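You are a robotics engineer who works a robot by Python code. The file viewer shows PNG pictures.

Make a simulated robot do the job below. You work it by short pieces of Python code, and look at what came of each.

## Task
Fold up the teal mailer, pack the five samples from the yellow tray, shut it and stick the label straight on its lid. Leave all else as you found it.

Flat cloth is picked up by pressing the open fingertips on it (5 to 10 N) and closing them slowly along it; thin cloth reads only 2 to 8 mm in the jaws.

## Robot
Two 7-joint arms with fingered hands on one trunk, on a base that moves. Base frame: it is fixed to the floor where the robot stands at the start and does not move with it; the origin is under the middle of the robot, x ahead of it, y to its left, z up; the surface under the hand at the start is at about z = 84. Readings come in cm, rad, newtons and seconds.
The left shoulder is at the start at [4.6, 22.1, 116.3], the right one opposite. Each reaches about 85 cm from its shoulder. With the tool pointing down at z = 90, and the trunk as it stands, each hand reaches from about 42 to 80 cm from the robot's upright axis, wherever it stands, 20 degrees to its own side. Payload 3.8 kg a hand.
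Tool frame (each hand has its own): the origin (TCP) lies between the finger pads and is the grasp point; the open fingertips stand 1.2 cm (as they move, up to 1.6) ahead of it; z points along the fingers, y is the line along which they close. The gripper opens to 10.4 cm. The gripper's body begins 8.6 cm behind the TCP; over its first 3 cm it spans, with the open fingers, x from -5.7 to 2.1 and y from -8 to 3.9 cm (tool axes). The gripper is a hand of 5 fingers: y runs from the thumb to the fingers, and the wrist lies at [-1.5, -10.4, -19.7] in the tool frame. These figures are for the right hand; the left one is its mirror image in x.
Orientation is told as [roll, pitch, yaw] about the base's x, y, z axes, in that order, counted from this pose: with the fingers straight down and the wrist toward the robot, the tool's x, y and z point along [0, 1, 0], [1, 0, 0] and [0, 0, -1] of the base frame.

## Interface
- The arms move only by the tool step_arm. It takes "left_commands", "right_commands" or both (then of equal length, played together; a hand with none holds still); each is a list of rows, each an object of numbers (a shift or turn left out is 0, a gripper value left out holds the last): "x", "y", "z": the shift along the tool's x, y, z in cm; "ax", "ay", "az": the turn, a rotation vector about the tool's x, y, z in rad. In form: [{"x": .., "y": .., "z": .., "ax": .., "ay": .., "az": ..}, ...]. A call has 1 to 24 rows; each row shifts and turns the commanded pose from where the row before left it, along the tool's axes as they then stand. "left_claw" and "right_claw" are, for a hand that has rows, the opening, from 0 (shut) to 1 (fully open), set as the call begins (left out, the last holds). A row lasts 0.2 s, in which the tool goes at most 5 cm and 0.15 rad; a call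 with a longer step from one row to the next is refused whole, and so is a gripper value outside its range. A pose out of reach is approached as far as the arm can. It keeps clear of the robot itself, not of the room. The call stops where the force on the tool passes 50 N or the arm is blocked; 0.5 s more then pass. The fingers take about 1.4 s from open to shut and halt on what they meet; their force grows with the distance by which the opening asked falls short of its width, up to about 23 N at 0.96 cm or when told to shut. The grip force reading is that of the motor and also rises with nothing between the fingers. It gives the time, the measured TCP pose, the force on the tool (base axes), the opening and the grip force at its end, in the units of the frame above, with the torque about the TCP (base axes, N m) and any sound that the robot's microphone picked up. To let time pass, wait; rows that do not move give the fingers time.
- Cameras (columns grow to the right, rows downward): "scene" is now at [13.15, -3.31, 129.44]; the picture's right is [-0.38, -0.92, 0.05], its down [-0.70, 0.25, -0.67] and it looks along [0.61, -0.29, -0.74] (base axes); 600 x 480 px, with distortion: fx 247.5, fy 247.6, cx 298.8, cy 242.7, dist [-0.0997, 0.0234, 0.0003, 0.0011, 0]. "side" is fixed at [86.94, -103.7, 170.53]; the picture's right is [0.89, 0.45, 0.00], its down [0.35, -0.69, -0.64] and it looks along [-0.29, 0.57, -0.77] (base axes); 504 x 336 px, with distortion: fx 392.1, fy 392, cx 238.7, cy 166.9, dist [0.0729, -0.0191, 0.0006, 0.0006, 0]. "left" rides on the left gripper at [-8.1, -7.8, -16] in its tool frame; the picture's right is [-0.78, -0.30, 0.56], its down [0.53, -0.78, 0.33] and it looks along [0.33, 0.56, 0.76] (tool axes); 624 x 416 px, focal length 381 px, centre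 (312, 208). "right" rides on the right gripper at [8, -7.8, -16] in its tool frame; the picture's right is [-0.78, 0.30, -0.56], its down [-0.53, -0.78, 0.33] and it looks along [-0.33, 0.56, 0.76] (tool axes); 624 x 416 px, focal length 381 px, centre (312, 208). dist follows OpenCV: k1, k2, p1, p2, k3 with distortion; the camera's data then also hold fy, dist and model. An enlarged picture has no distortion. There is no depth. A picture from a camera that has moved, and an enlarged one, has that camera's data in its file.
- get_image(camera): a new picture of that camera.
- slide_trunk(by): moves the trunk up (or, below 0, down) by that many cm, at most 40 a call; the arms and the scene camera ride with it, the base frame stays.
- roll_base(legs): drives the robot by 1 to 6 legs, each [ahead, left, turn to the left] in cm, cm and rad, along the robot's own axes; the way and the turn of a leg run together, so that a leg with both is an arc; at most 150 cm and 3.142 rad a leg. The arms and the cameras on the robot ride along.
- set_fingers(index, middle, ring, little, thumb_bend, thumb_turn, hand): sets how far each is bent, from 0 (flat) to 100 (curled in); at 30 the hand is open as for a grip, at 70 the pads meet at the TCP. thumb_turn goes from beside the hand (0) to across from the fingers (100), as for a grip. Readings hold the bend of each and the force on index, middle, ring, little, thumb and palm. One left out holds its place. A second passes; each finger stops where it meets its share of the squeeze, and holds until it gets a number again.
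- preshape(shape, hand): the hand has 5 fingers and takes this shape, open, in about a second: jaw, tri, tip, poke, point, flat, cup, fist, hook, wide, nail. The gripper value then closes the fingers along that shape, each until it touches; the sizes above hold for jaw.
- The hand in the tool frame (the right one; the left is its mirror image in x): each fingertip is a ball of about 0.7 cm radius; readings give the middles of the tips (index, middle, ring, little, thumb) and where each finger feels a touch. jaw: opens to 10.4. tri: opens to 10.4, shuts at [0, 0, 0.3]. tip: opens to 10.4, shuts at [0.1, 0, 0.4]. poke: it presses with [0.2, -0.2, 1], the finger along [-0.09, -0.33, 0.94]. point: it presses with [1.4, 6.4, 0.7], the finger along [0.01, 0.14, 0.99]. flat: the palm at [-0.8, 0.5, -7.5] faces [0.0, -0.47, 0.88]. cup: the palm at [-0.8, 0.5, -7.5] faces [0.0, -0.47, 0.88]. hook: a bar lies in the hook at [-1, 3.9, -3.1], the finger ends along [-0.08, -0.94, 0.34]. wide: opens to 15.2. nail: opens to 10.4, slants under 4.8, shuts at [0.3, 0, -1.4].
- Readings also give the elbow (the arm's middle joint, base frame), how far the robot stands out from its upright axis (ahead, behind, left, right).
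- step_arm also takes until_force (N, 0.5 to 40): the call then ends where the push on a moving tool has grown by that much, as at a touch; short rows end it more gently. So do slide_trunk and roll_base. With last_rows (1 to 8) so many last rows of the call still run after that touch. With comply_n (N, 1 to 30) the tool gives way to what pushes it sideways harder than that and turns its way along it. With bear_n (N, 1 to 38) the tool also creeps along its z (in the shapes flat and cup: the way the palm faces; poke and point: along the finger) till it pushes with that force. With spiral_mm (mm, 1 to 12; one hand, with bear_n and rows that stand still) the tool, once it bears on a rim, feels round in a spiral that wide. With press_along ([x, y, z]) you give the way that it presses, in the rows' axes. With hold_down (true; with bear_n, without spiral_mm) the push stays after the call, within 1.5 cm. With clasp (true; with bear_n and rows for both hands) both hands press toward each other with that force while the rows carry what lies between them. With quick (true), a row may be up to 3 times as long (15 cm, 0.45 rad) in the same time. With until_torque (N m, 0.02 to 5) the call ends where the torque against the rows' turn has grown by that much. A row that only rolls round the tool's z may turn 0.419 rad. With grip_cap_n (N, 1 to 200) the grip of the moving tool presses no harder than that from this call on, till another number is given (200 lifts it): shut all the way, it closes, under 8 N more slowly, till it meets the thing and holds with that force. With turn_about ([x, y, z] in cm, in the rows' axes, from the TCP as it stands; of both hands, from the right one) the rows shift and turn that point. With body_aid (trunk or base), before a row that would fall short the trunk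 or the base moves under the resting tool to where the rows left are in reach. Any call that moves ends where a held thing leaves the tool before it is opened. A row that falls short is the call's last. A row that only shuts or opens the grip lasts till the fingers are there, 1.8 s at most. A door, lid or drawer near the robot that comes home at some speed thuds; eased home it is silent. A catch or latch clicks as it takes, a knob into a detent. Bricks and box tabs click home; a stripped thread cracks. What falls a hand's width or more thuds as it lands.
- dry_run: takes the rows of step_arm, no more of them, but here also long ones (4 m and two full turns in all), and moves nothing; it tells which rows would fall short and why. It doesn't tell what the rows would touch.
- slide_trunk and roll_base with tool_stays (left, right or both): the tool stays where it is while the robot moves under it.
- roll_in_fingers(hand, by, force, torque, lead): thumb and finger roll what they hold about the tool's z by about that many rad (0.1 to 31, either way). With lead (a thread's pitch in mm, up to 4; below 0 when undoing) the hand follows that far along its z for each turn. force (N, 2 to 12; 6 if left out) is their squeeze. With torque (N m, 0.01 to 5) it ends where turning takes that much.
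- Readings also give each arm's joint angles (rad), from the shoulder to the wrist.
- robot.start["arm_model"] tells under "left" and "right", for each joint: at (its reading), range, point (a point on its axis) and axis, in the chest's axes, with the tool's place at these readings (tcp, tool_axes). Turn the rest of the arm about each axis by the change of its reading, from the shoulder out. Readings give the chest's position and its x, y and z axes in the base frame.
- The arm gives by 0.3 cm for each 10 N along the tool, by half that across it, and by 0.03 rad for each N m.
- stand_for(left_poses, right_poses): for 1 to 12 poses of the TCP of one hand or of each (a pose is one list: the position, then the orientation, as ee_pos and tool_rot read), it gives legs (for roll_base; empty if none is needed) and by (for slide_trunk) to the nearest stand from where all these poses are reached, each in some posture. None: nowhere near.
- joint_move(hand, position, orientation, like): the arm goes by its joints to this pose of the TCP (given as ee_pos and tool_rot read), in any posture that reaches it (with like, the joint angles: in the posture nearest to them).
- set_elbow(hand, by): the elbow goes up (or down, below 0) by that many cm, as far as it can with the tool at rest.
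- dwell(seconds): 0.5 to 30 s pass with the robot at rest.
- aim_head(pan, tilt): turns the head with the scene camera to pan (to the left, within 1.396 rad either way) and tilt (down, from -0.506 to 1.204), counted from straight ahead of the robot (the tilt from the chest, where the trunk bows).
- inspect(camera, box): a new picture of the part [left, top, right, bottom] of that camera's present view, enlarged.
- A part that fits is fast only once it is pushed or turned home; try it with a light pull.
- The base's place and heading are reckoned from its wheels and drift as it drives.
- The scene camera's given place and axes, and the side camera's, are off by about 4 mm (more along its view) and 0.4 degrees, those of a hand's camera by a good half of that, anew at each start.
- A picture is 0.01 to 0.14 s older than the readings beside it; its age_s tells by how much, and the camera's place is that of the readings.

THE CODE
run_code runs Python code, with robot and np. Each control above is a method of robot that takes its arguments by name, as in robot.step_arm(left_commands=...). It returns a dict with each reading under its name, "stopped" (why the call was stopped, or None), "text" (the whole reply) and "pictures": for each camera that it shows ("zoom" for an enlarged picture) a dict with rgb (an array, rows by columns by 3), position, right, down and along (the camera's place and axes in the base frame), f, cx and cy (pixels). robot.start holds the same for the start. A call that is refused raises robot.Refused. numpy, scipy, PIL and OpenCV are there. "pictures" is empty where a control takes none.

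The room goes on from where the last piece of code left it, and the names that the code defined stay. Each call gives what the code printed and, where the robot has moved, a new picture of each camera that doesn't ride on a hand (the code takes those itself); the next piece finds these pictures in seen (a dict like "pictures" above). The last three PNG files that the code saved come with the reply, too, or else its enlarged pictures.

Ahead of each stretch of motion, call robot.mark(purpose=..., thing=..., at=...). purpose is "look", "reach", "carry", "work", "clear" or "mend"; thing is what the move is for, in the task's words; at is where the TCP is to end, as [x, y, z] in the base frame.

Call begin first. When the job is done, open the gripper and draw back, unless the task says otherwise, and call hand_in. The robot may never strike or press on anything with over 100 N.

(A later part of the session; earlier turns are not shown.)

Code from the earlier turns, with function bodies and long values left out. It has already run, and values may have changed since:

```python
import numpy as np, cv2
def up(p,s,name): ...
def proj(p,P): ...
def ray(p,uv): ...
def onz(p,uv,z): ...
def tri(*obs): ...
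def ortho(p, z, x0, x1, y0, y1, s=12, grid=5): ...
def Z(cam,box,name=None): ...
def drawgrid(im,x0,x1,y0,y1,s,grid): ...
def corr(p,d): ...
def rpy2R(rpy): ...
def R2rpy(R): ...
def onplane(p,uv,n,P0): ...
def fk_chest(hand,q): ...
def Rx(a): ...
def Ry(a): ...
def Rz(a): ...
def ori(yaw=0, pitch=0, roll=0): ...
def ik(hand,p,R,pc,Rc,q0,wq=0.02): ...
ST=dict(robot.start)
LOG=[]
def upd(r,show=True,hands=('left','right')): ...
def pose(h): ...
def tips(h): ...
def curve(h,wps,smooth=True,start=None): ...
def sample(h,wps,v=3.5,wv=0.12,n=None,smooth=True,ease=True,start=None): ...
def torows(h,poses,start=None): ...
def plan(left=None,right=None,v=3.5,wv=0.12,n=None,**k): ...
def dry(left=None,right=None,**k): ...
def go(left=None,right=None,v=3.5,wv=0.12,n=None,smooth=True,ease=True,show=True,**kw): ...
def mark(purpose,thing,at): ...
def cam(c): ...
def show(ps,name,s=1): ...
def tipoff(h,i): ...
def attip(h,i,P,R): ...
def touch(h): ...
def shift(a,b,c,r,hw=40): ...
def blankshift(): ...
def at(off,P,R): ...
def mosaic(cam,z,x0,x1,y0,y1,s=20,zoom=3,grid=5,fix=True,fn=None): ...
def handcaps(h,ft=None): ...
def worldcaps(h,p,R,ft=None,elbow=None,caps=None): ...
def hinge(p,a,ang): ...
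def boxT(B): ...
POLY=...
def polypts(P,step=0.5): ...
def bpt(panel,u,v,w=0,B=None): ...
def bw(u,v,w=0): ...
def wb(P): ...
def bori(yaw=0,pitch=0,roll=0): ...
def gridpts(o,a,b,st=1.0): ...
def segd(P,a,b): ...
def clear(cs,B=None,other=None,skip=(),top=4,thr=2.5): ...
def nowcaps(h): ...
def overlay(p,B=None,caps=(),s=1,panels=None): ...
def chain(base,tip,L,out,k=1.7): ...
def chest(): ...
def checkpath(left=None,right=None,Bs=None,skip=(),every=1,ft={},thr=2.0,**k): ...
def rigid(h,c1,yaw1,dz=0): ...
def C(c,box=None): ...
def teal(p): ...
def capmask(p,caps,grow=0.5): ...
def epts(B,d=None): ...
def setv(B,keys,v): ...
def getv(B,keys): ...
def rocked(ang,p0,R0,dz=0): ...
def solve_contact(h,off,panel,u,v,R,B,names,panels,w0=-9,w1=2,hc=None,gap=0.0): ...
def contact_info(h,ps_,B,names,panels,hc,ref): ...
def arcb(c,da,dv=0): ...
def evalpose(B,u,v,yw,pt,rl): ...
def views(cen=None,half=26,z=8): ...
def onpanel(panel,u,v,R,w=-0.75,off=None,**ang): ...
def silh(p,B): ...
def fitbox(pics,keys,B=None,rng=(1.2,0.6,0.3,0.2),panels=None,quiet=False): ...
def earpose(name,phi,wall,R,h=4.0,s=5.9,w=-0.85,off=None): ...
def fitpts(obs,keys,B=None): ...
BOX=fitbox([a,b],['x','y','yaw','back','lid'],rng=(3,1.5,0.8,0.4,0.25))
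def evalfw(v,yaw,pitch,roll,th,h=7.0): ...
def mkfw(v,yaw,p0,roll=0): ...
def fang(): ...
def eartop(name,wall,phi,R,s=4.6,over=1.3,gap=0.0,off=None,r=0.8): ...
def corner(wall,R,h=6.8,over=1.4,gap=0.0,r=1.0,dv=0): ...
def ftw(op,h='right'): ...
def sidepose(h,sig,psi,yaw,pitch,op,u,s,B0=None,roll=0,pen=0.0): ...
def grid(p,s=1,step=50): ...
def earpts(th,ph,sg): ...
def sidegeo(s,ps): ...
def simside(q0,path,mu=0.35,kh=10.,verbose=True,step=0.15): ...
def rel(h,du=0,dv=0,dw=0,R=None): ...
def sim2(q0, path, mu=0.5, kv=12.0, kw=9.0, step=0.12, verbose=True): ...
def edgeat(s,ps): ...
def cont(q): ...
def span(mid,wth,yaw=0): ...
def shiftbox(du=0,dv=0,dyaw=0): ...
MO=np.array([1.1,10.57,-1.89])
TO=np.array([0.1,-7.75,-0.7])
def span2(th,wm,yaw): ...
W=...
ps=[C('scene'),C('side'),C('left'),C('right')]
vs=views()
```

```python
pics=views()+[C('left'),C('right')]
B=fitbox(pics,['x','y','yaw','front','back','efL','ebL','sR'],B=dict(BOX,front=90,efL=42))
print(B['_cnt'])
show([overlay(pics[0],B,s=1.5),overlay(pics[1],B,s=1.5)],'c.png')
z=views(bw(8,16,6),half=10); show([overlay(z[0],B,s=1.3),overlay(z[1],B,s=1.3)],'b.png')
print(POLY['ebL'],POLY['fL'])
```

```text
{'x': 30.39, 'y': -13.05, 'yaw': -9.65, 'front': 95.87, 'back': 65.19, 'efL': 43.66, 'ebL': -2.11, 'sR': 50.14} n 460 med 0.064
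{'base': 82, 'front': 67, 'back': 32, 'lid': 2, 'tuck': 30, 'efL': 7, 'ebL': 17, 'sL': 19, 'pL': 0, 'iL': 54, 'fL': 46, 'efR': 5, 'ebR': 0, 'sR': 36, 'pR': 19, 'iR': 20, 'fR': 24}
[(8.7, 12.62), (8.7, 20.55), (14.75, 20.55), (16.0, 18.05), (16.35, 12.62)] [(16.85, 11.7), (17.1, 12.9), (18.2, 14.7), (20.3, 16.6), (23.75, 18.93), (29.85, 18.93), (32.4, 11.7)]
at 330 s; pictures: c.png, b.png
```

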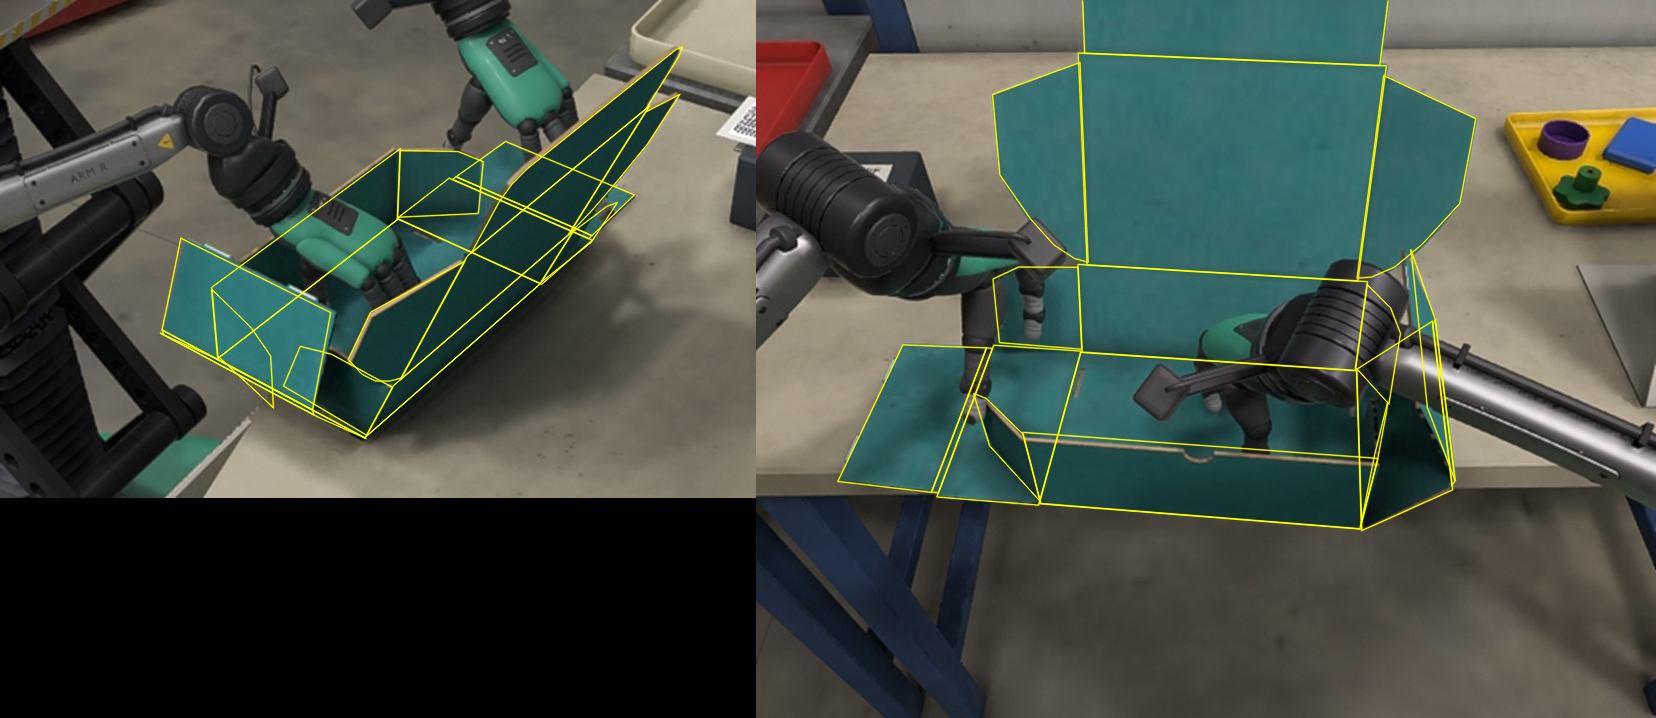

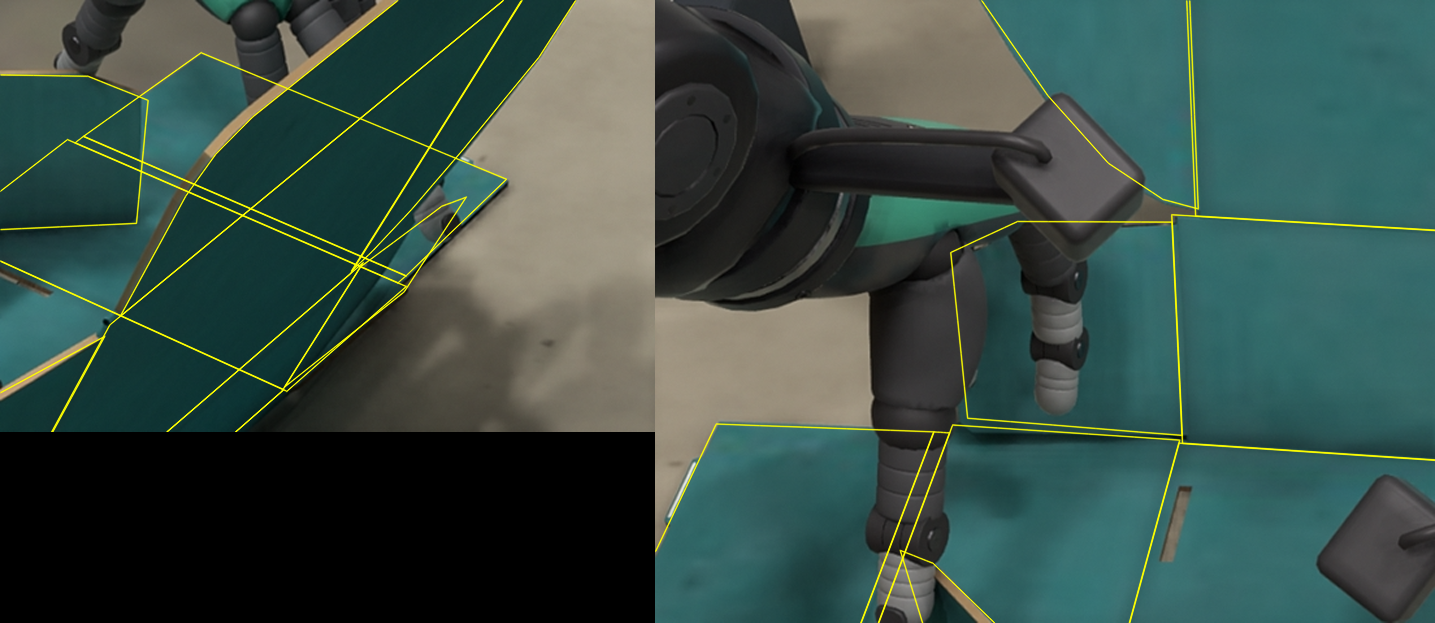

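```python
BOX.update({k:B[k] for k in('c','yaw','front','efL')}); BOX['ebL']=0
r=upd(robot.set_fingers(hand='left',middle=15),hands=('left',))
print(ST['left_bend'],ST['left_fingertips'])
print([wb(t).round(2) for t in tips('left')])
pics=views()+[C('left'),C('right')]
B=fitbox(pics,['x','y','yaw','front','back','efL','ebL','sR'],B=dict(BOX,back=76))
show([overlay(pics[0],B,s=1.2),overlay(pics[1],B,s=1.2)],'c.png'); show(pics[2:],'b.png')
```

```text
t 331.2 stopped: None {'left_mean force': [0.07, 0.91, 1.51], 'left_touch': [None, [1.02, 7.89, -1.59], None, None, [0.2, -7.29, -0.99]], 'right_mean force': [-1.65, -1.22, 22.71], 'right_still pressing with': 24, 'right_touch': [[1.02, 3.41, 1.17], None, None, None, [0.26, -3.63, 1.2]]}
  left [35.08, 2.55, 90.4] [ -0.2   2.3 -16. ] F [1.9, 0.1, 3.3] w 9.7 ff [0.0, 2.5, 0.1, 0.0, 0.6, 0.0] elb [  1.  27. 102.]
[52.0, 11.0, 52.0, 52.0, 0.0, 98.0] [[-0.65, 3.17, 0.41], [1.13, 9.01, -0.54], [2.84, 3.11, -0.03], [4.19, 3.31, -1.24], [0.62, -7.98, -1.0]]
[array([ 5.07, 15.17,  5.52]), array([11.1 , 16.29,  6.23]), array([ 5.41, 18.64,  5.95]), array([ 5.8 , 19.96,  7.14]), array([-5.81, 17.66,  7.37])]
{'x': 30.4, 'y': -13.04, 'yaw': -9.69, 'front': 93.06, 'back': 72.18, 'efL': 38.11, 'ebL': -2.59, 'sR': 50.1} n 474 med 0.074
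at 331 s; pictures: scene, side, c.png, b.png
```

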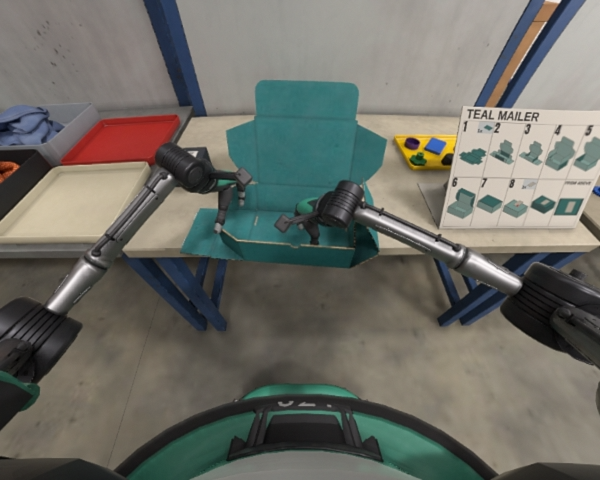

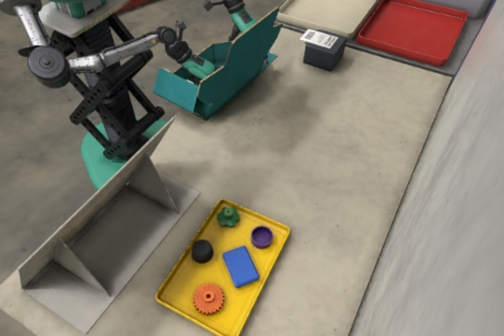

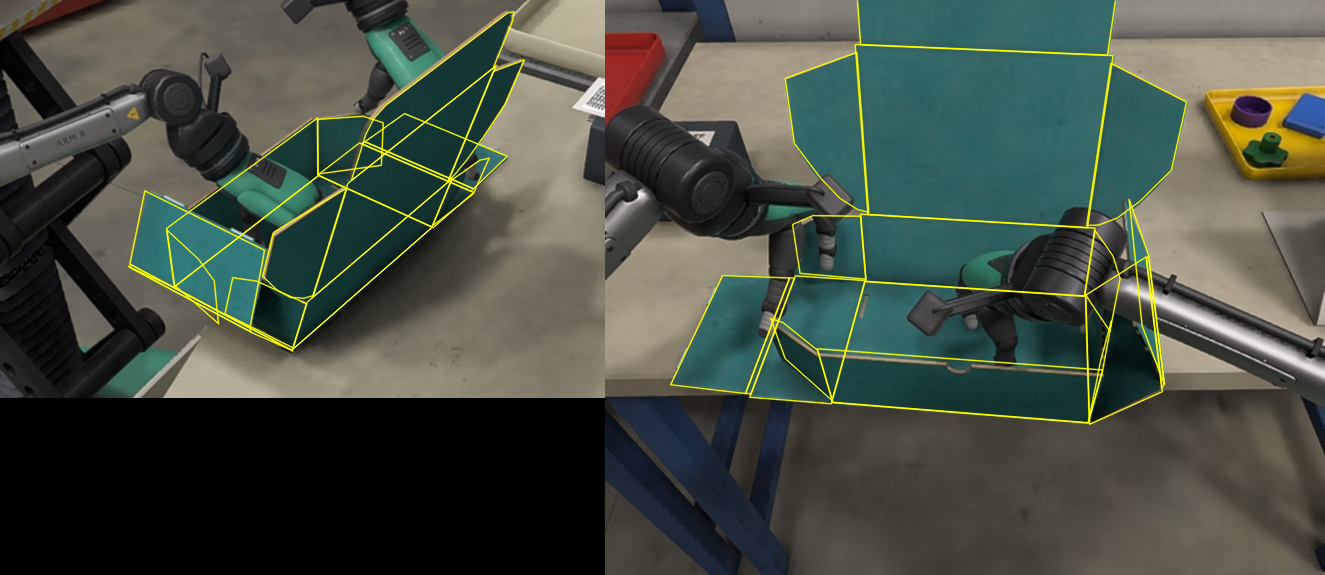

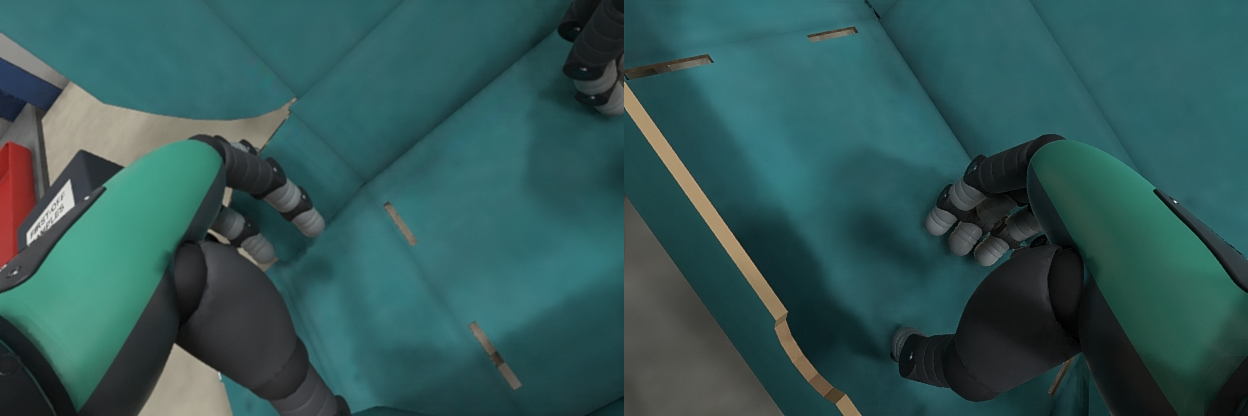

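```python
BOX.update({k:B[k] for k in('c','yaw','front','efL','back')})
p,R=pose('left'); print(wb(p+R@np.array(ST['left_touch'][1])).round(2),wb(p+R@np.array(ST['left_touch'][4])).round(2))
MO=np.array(ST['left_fingertips'][1]); TO=np.array([0.35,-7.85,-0.85])
W=[span2((-7.2,15.6,6.7),6.1,-2.5)]
for p,R in W: print(wb(p+R@TO).round(2), wb(p+R@MO).round(2), [wb(p+R@np.array(t)).round(1) for t in ST['left_fingertips']])
Bf=lambda t: dict(BOX,back=72+16*t,ebL=8+8*t,front=93-3*t,efL=38)
checkpath(left=W,v=0.7,thr=1.0,Bs=Bf,skip=(('f1c','ebL'),('thc','efL')))
print(clear(worldcaps('right',*pose('right'),elbow=ST['right_elbow']),Bf(1),skip=('base','table')))
```

```text
[10.   16.31  7.32] [-5.19 17.16  7.33]
[-7.2 15.6  6.7] [ 9.67 15.64  6.1 ] [array([ 3.7, 14.1,  5.2]), array([ 9.7, 15.6,  6.1]), array([ 3.8, 17.6,  5.7]), array([ 4.1, 18.9,  6.9]), array([-7.3, 15.9,  6.9])]
0 left [(-0.3, 'f1b', 'ebL'), (0.7, 'thb', 'efL')]
1 left [(-0.7, 'f1b', 'ebL'), (0.5, 'thb', 'efL')]
2 left [(-0.9, 'f1b', 'ebL'), (0.2, 'thb', 'efL')]
3 left [(-0.7, 'f1b', 'ebL'), (0.1, 'thb', 'efL'), (0.9, 'f1b', 'fL')]
[(2.2, 'f3a', 'back')]
at 331 s; pictures: none, as the robot has not moved
```

```python
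r=go(left=W,v=0.7)
p,R=pose('left'); print([None if t is None else wb(p+R@np.array(t)).round(2) for t in ST['left_touch']])
print(ST['left_bend'],[wb(t).round(2) for t in tips('left')],ST['right_force'])
pics=views()+[C('left'),C('right')]
B=fitbox(pics,['x','y','yaw','front','back','efL','ebL','sR'],B=dict(BOX,back=82,ebL=15))
show([overlay(pics[0],B,s=1.2),overlay(pics[1],B,s=1.2)],'c.png'); show(pics[2:],'b.png')
```

```text
t 332.7 stopped: None {'left_touch': [None, [1.01, 7.4, -2.02], None, None, [-0.55, -5.95, -1.65]], 'right_still pressing with': 24, 'right_touch': [[0.96, 3.34, 1.1], None, None, None, [0.28, -3.62, 1.14]], "left joints allow a turn about the tool's z of": [3.316, -1.571]}
  left [33.49, 1.7, 90.13] [  0.2   1.5 -12.2] F [1.9, 3.4, 4.4] w 8.79 ff [0.0, 1.9, 0.0, 0.0, 3.4, 0.0] elb [  1.  26. 101.]
[None, array([ 8.05, 15.73,  7.61]), None, None, array([-5.36, 14.76,  7.58])]
[52.0, 12.0, 52.0, 52.0, 19.0, 96.0] [array([ 3.69, 14.27,  5.29]), array([ 9.4 , 15.89,  5.84]), array([ 3.8 , 17.75,  5.74]), array([ 4.09, 19.09,  6.95]), array([-6.62, 15.2 ,  6.3 ])] [-2.7, -0.3, 25.6]
{'x': 30.41, 'y': -13.05, 'yaw': -9.74, 'front': 91.34, 'back': 85.79, 'efL': 38.11, 'ebL': 39.38, 'sR': 50.06} n 467 med 0.082
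at 333 s; pictures: scene, side, c.png, b.png
```

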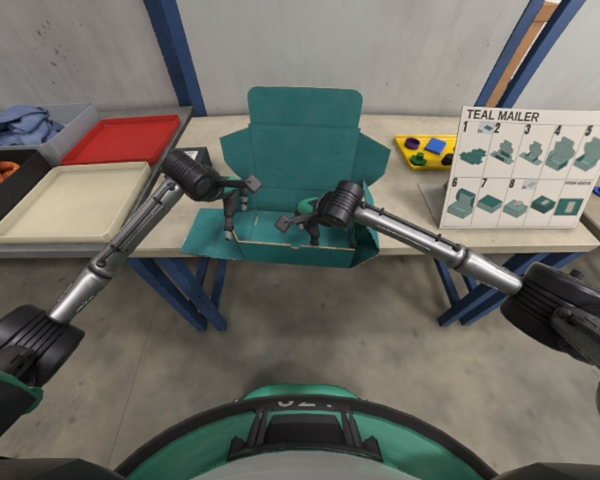

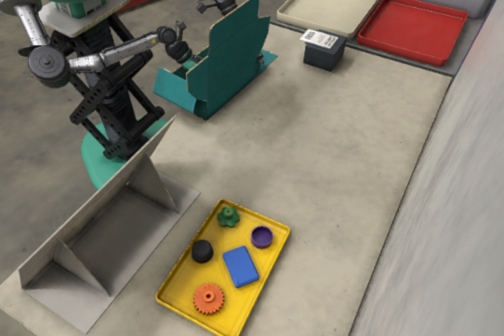

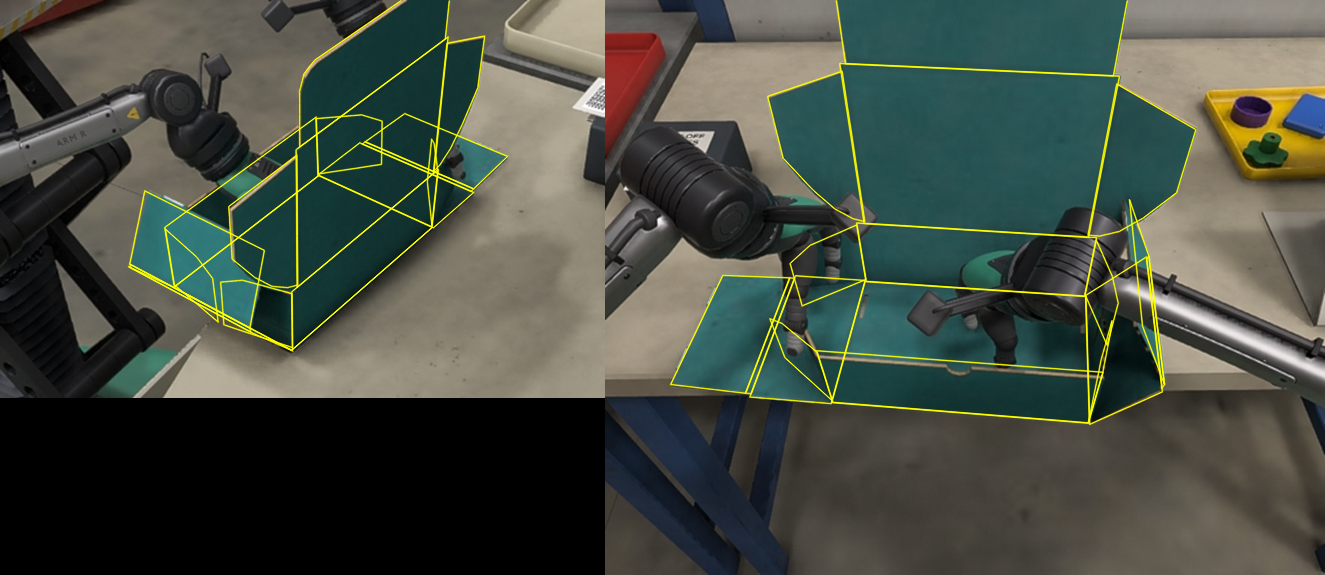

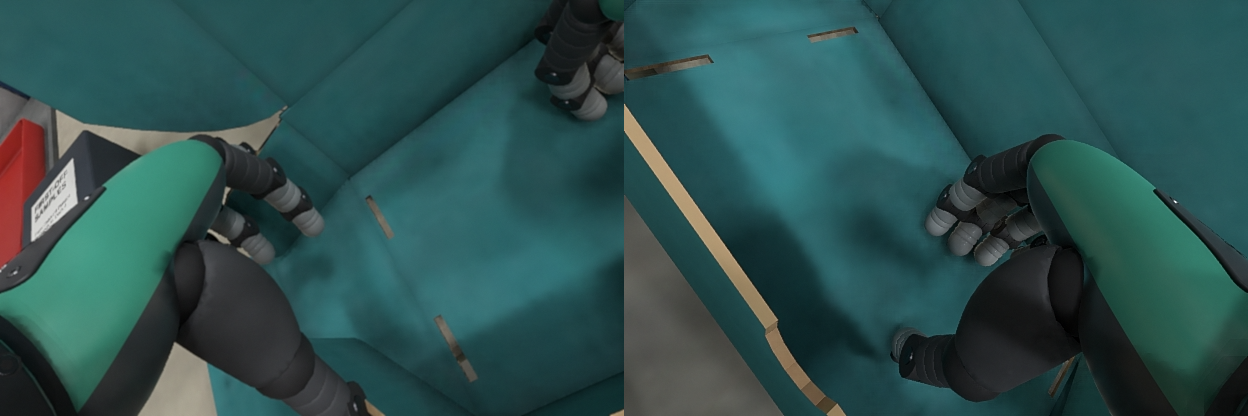

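```python
BOX.update({k:B[k] for k in('c','yaw','front','back')}); BOX['efL']=55; BOX['ebL']=16
for l in LOG[-6:]: print(l['clock'],l['left_bend'],l['left_fingertips'][4],l['left_fingertips'][1],l['left_finger forces'],l['left_grasp_force'],l['left_shape'])
p=C('scene'); uv=proj(p,bw(-3,15,6)); z=C('scene',[uv[0]-45,uv[1]-45,uv[0]+45,uv[1]+27])
l=C('left')
show([z,overlay(z,BOX,caps=nowcaps('left'))],'c.png'); show([overlay(l,BOX,s=1.5)],'b.png')
```

```text
324.1 [52.0, 13.0, 52.0, 52.0, 2.0, 100.0] [0.6, -7.6, -0.74] [1.05, 8.83, -0.47] [0.0, 0.1, 0.0, 0.0, 0.2, 0.1] 0.1 fingers
325.5 [52.0, 13.0, 52.0, 52.0, 0.0, 100.0] [0.04, -7.89, -0.79] [1.05, 8.83, -0.47] [0.0, 0.1, 0.0, 0.0, 0.0, 0.0] 0.1 fingers
327.6 [52.0, 0.0, 52.0, 52.0, 0.0, 97.0] [0.17, -7.85, -0.83] [1.07, 10.56, -2.06] [0.0, 0.0, 0.0, 0.0, 0.0, 0.1] 0.1 fingers
329.9 [52.0, 0.0, 52.0, 52.0, 16.0, 98.0] [0.08, -7.33, -0.39] [1.07, 10.56, -2.06] [0.1, 0.1, 0.1, 0.1, 1.4, 0.0] 0.8 fingers
331.2 [52.0, 11.0, 52.0, 52.0, 0.0, 98.0] [0.62, -7.98, -1.0] [1.13, 9.01, -0.54] [0.0, 2.5, 0.1, 0.0, 0.6, 0.0] 1.1 fingers
332.7 [52.0, 12.0, 52.0, 52.0, 19.0, 96.0] [-0.17, -7.2, -0.33] [1.22, 8.78, -0.28] [0.0, 1.9, 0.0, 0.0, 3.4, 0.0] 2.3 fingers
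at 333 s; pictures: c.png, b.png
```

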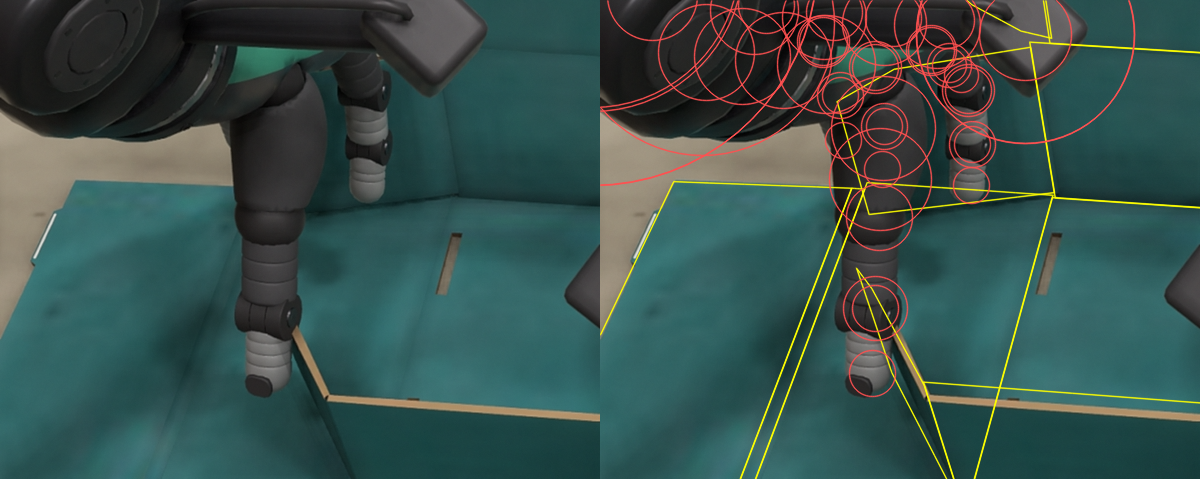

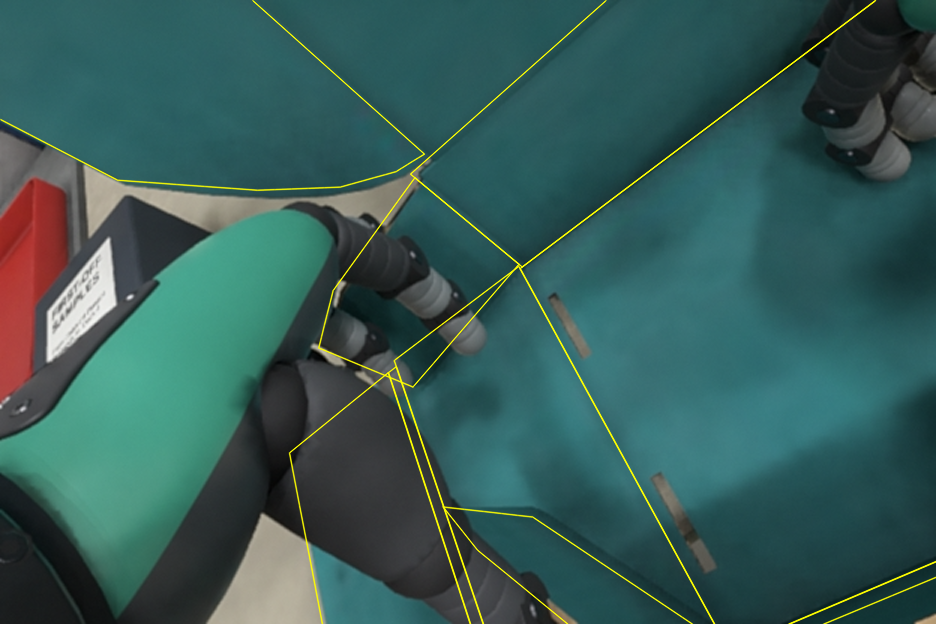

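```python
r=upd(robot.set_fingers(hand='left',middle=20),hands=('left',))
p,R=pose('left'); print([None if t is None else wb(p+R@np.array(t)).round(2) for t in ST['left_touch']])
print(ST['left_bend'],[wb(t).round(2) for t in tips('left')],ST['right_force'])
pics=views()+[C('left'),C('right')]
B=fitbox(pics,['x','y','yaw','front','back','sR','fR','lid'],B=dict(BOX,back=89,ebL=25))
show([overlay(pics[0],B,s=1.2),overlay(pics[1],B,s=1.2)],'c.png'); show(pics[2:],'b.png')
```

```text
t 333.6 stopped: None {'left_mean force': [1.6, 2.69, 3.19], 'left_touch': [None, [0.84, 7.33, -2.0], None, None, [-0.31, -6.44, -1.8]], 'right_mean force': [-2.33, -1.25, 24.55], 'right_still pressing with': 24, 'right_touch': [[1.04, 3.35, 1.18], None, None, None, [0.27, -3.64, 1.12]]}
  left [33.49, 1.67, 90.08] [  0.3   1.4 -12.2] F [1.8, 2.3, 2.3] w 9.76 ff [0.0, 1.9, 0.0, 0.1, 1.8, 0.0] elb [  1.  26. 101.]
[None, array([ 7.96, 15.54,  7.55]), None, None, array([-5.85, 14.98,  7.69])]
[52.0, 14.0, 52.0, 52.0, 0.0, 97.0] [array([ 3.68, 14.24,  5.24]), array([ 9.11, 15.92,  5.88]), array([ 3.78, 17.73,  5.7 ]), array([ 4.07, 19.06,  6.91]), array([-7.54, 15.44,  6.96])] [-2.8, -1.3, 24.5]
{'x': 30.42, 'y': -13.04, 'yaw': -9.76, 'front': 89.51, 'back': 88.75, 'sR': 49.96, 'fR': 17.92, 'lid': -4.43} n 469 med 0.075
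at 334 s; pictures: scene, side, c.png, b.png
```

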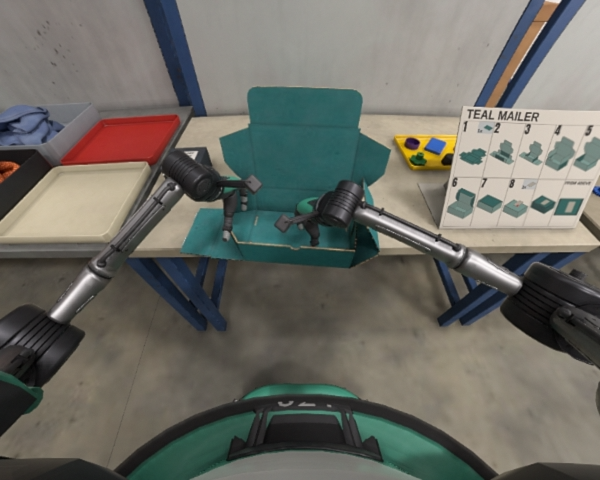

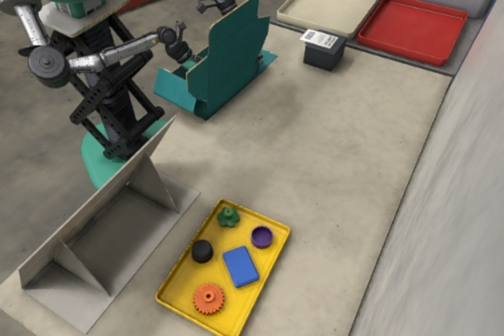

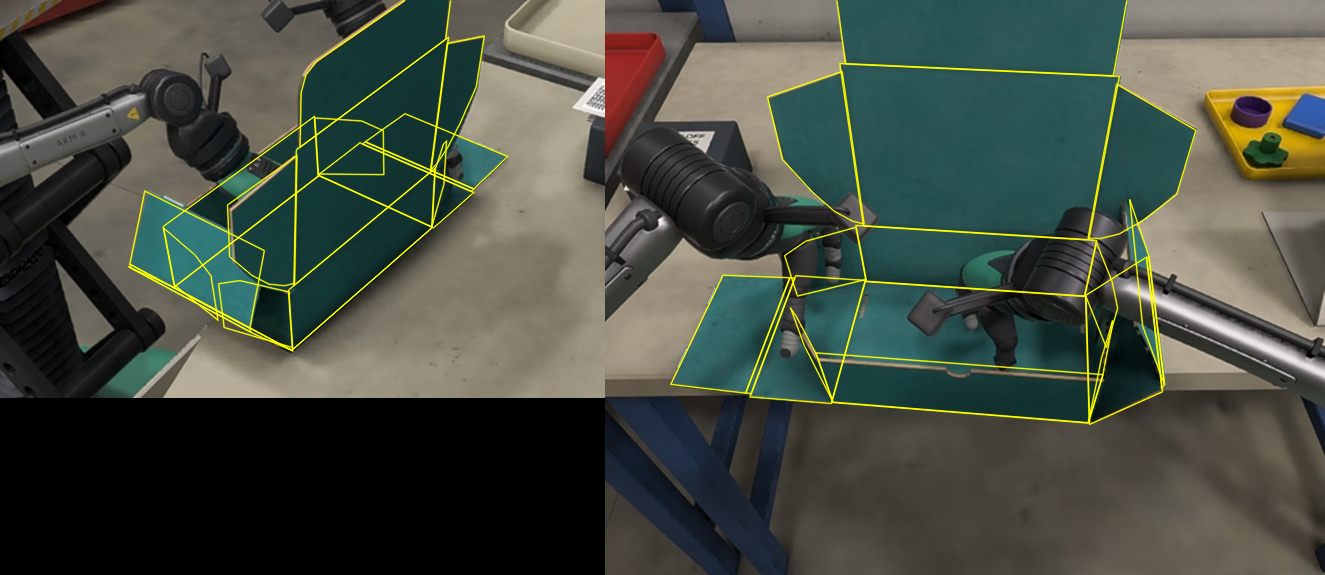

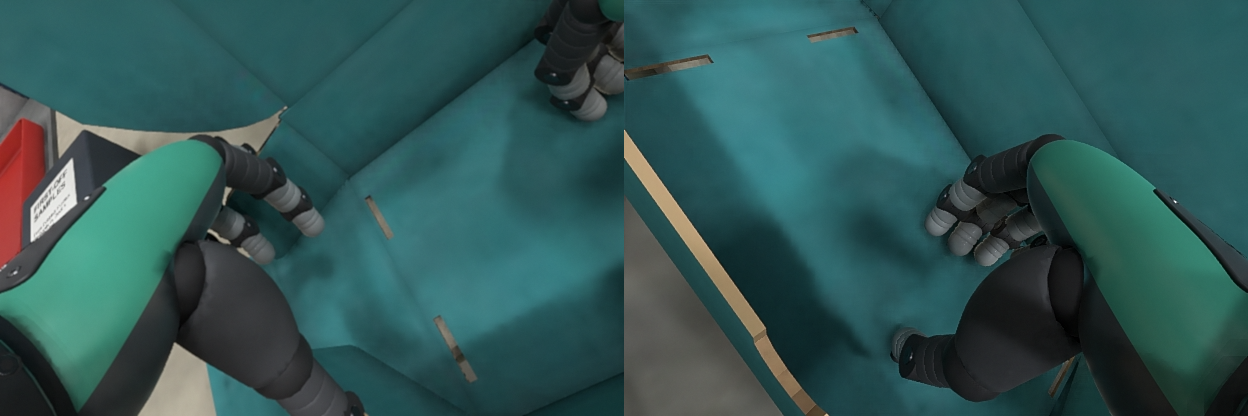

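```python
r=upd(robot.set_fingers(hand='left',middle=22,thumb_bend=9),hands=('left',))
p,R=pose('left'); print([None if t is None else wb(p+R@np.array(t)).round(2) for t in ST['left_touch']])
print(ST['left_bend'],[wb(t).round(2) for t in tips('left')],ST['right_force'])
pics=views()+[C('left'),C('right')]
B=fitbox(pics,['x','y','yaw','front','back','sR','fR'],B=dict(BOX,back=89,ebL=25))
show([overlay(pics[0],B,s=1.2),overlay(pics[1],B,s=1.2)],'c.png'); show(pics[2:],'b.png')
```

```text
t 334.5 stopped: None {'left_mean force': [1.41, 1.99, 3.21], 'left_touch': [None, [0.94, 7.01, -2.0], None, None, [-0.63, -5.9, -1.62]], 'right_mean force': [-2.19, -0.91, 24.05], 'right_still pressing with': 24, 'right_touch': [[1.01, 3.37, 1.21], None, None, None, [0.33, -3.57, 1.1]]}
  left [33.47, 1.64, 90.06] [  0.3   1.3 -12.3] F [1.3, 2.8, 2.9] w 8.61 ff [0.0, 2.2, 0.0, 0.0, 2.1, 0.1] elb [  1.  26. 101.]
[None, array([ 7.62, 15.6 ,  7.55]), None, None, array([-5.35, 14.62,  7.46])]
[52.0, 17.0, 52.0, 52.0, 24.0, 96.0] [array([ 3.66, 14.21,  5.22]), array([ 8.66, 15.82,  5.55]), array([ 3.77, 17.69,  5.69]), array([ 4.06, 19.02,  6.9 ]), array([-6.48, 15.47,  6.13])] [-1.6, -1.5, 24.7]
{'x': 30.42, 'y': -13.06, 'yaw': -9.66, 'front': 93.46, 'back': 86.88, 'sR': 49.85, 'fR': 15.87} n 463 med 0.082
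at 335 s; pictures: scene, side, c.png, b.png
```

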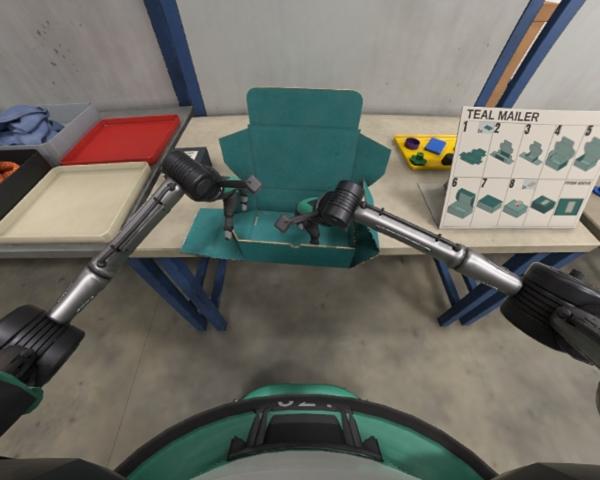

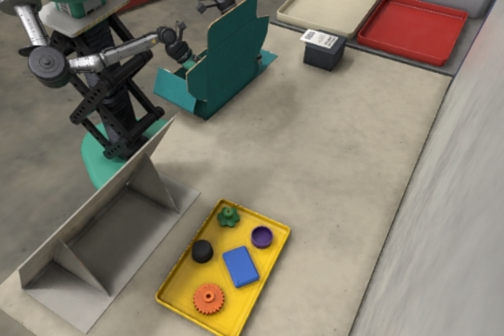

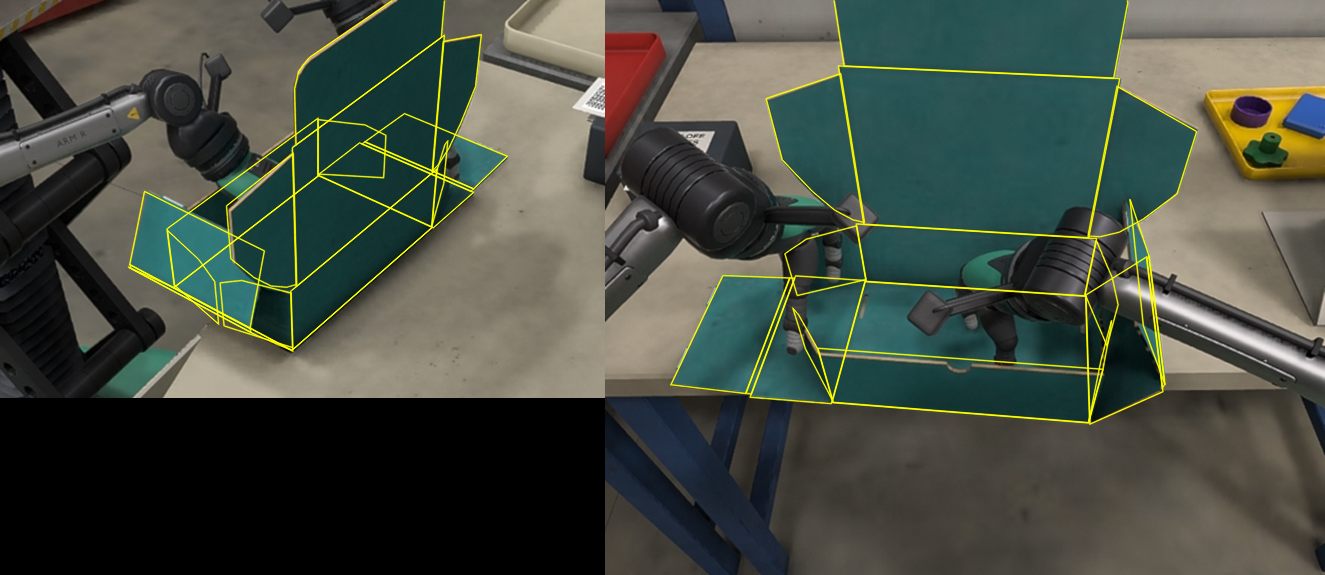

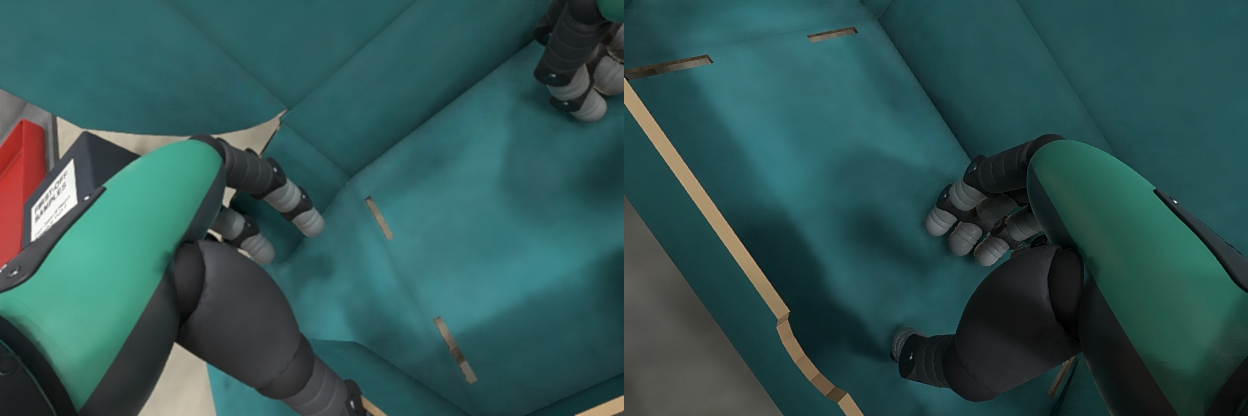

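```python
BOX.update({k:B[k] for k in('c','yaw','back','sR','fR')}); BOX['front']=91; BOX['ebL']=22
print(POLY['iR'],POLY['sR'])
seq=[(55,62,90,25,7.2,-0.8,5.5),(70,82,90,18,7.2,-0.8,5.5),(82,100,90,12,7.2,-0.8,5.2),(88,115,90,8,7.2,-0.8,5.0),(90,135,90,2,5.3,-0.8,5.0),(90,160,90,0,3.2,-0.8,5.2)]
SP=[]
for a in seq:
    (p,R),Bk,who,w=sidepose('right',*a); SP.append((p,R))
    ft=ftw(a[4]); cs=worldcaps('right',p,R,caps=handcaps('right',ft))
    print(a,wb(p).round(2),who,round(w,2),'tip',wb(p+R@ft[1]).round(1),'th',wb(p+R@ft[4]).round(1),clear([c for c in cs if c[0][0]!='f'],Bk,other=nowcaps('left'),thr=1.5),clear([c for c in cs if c[0][0]=='f'],Bk,skip=('iR',),thr=1.5))
```

```text
[(-8.15, -21.65), (8.15, -21.65), (7.82, -29.6), (-7.82, -29.6)] [(-8.55, -12.75), (8.55, -12.75), (8.55, -21.07), (-8.55, -21.07)]
(55, 62, 90, 25, 7.2, -0.8, 5.5) [ -1.9  -20.02  11.29] f1c -1.0 tip [ -0.8 -16.   12.7] th [ -1.9 -23.9   9.2] [] []
(70, 82, 90, 18, 7.2, -0.8, 5.5) [ -1.9  -15.21  10.88] f1c -1.0 tip [ -0.8 -11.   11.8] th [ -1.9 -19.3   9.3] [] []
(82, 100, 90, 12, 7.2, -0.8, 5.2) [ -1.9  -12.58   8.94] f1c -0.95 tip [-0.8 -8.3  9.4] th [ -1.9 -16.8   7.8] [] []
(88, 115, 90, 8, 7.2, -0.8, 5.0) [ -1.9  -11.88   7.41] f1c -1.0 tip [-0.8 -7.6  7.6] th [ -1.9 -16.2   6.6] [(1.3, 'thc', 'efR')] []
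(90, 135, 90, 2, 5.3, -0.8, 5.0) [ -1.9  -11.33   6.  ] f1c -1.0 tip [-0.8 -8.   5.7] th [ -1.9 -14.8   5.6] [(-0.1, 'thc', 'efR'), (1.0, 'thc', 'sR'), (1.3, 'thb', 'pR')] []
(90, 160, 90, 0, 3.2, -0.8, 5.2) [ -1.9  -11.81   4.26] f1c -0.95 tip [-0.8 -9.5  3.9] th [ -1.9 -14.2   4. ] [(-0.6, 'thc', 'efR'), (0.5, 'thc', 'sR'), (1.1, 'thb', 'pR')] []
at 335 s; pictures: none, as the robot has not moved
```

```python
print(wb(pose('right')[0]), ST['right_joint angles'])
(p0,R0),_,_,_=sidepose('right',50,66,90,25,7.2,-0.8,5.5)
print(wb(p0))
pre=(p0+Rz(BOX['yaw'])@np.array([0,-0.9,0.5]),R0)
WE=[(bw(-0.3,-3,5),bori(28)),(bw(-1.2,-3.5,12),bori(48,3)),(bw(-1.9,-8,17.2),bori(72,5)),(bw(-1.9,-17,16.8),bori(88,15)),pre]
checkpath(right=WE,v=3.2,thr=1.6,ft={'right':ftw(7.2)},skip=('base','table'))
PS,RW=plan(None,WE,3.2,0.12); print(len(RW['right']))
print(robot.dry_run(right_commands=RW['right'][:24])['text'][:400])
```

```text
[-0.379 -2.349  1.1  ] [0.869, 0.531, -1.152, 1.772, 0.499, -1.166, 0.759]
[ -1.9   -20.723  10.876]
0 right [(2.0, 'cam', 'other:cam')]
1 right [(1.8, 'cam', 'other:cam')]
2 right [(3.0, 'cam', 'other:cam')]
12 right [(1.3, 'f1c', 'iR')]
13 right [(0.9, 'f1c', 'iR')]
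14 right [(1.1, 'f1c', 'iR')]
15
every row is in reach
right fingertips at the last pose, as now bent (base frame): [[24.8, -30.9, 95.4], [26.4, -31.5, 95.4], [28.1, -31.8, 95.8], [29.4, -32.3, 96.9], [24.5, -36.8, 92.9]]
at 335 s; pictures: scene, side
```

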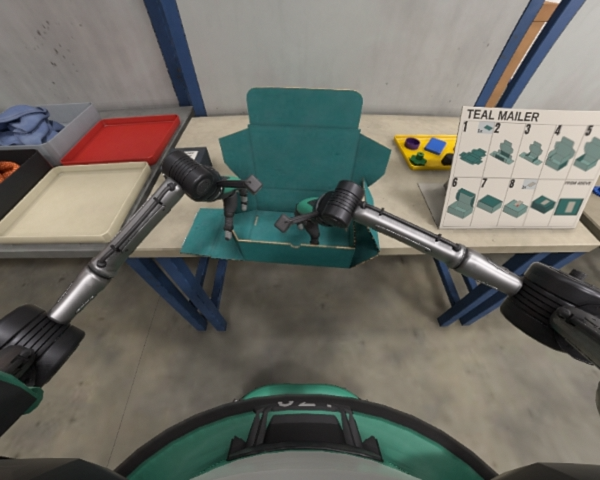

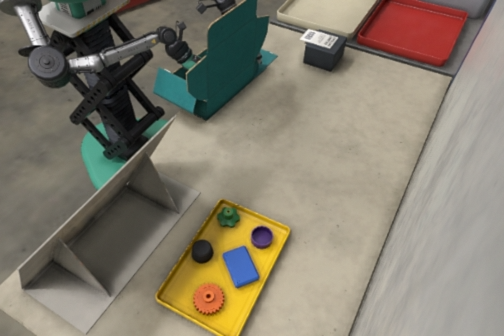

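```python
mark('reach','teal mailer: right inner wall',pre[0])
r=upd(robot.step_arm(right_commands=[{'z':-0.7},{'z':-0.7},{'z':-1.0},{'z':-1.5},{'z':-1.3}]))
print(wb(pose('right')[0]))
pics=views()+[C('left'),C('right')]
B=fitbox(pics,['x','y','yaw','front','back','sR','fR'])
show([overlay(pics[0],B,s=1.2),overlay(pics[1],B,s=1.2)],'c.png'); show(pics[2:],'b.png')
```

```text
t 335.9 stopped: stopped in row 5 (right hand): the held thing left the tool; the commanded pose is now the measured one {'left_touch': [None, [0.81, 6.86, -2.12], None, None, [-0.73, -6.16, -1.62]], "right joints allow a turn about the tool's z of": [1.396, -2.443], 'stopped in row 5 (right hand)': 'the held thing left the tool; the commanded pose is now the measured one'}
  left [33.62, 1.6, 90.03] [  0.2   1.7 -12.3] F [0.7, 0.2, 0.7] w 8.96 ff [0.0, 1.2, 0.1, 0.0, 1.0, 0.1] elb [  1.  26. 101.]
  right [29.66, -15.53, 86.21] [-0.3  0.1 17.4] F [0.1, 0.7, -0.2] w 4.8 ff [0.0, 0.0, 0.1, 0.0, 0.0, 0.1] elb [  1. -46. 104.]
[-0.332 -2.565  1.86 ]
{'x': 30.37, 'y': -13.33, 'yaw': -8.99, 'front': 93.78, 'back': 86.87, 'sR': 49.89, 'fR': 15.79} n 460 med 0.079
at 336 s; pictures: scene, side, c.png, b.png
```

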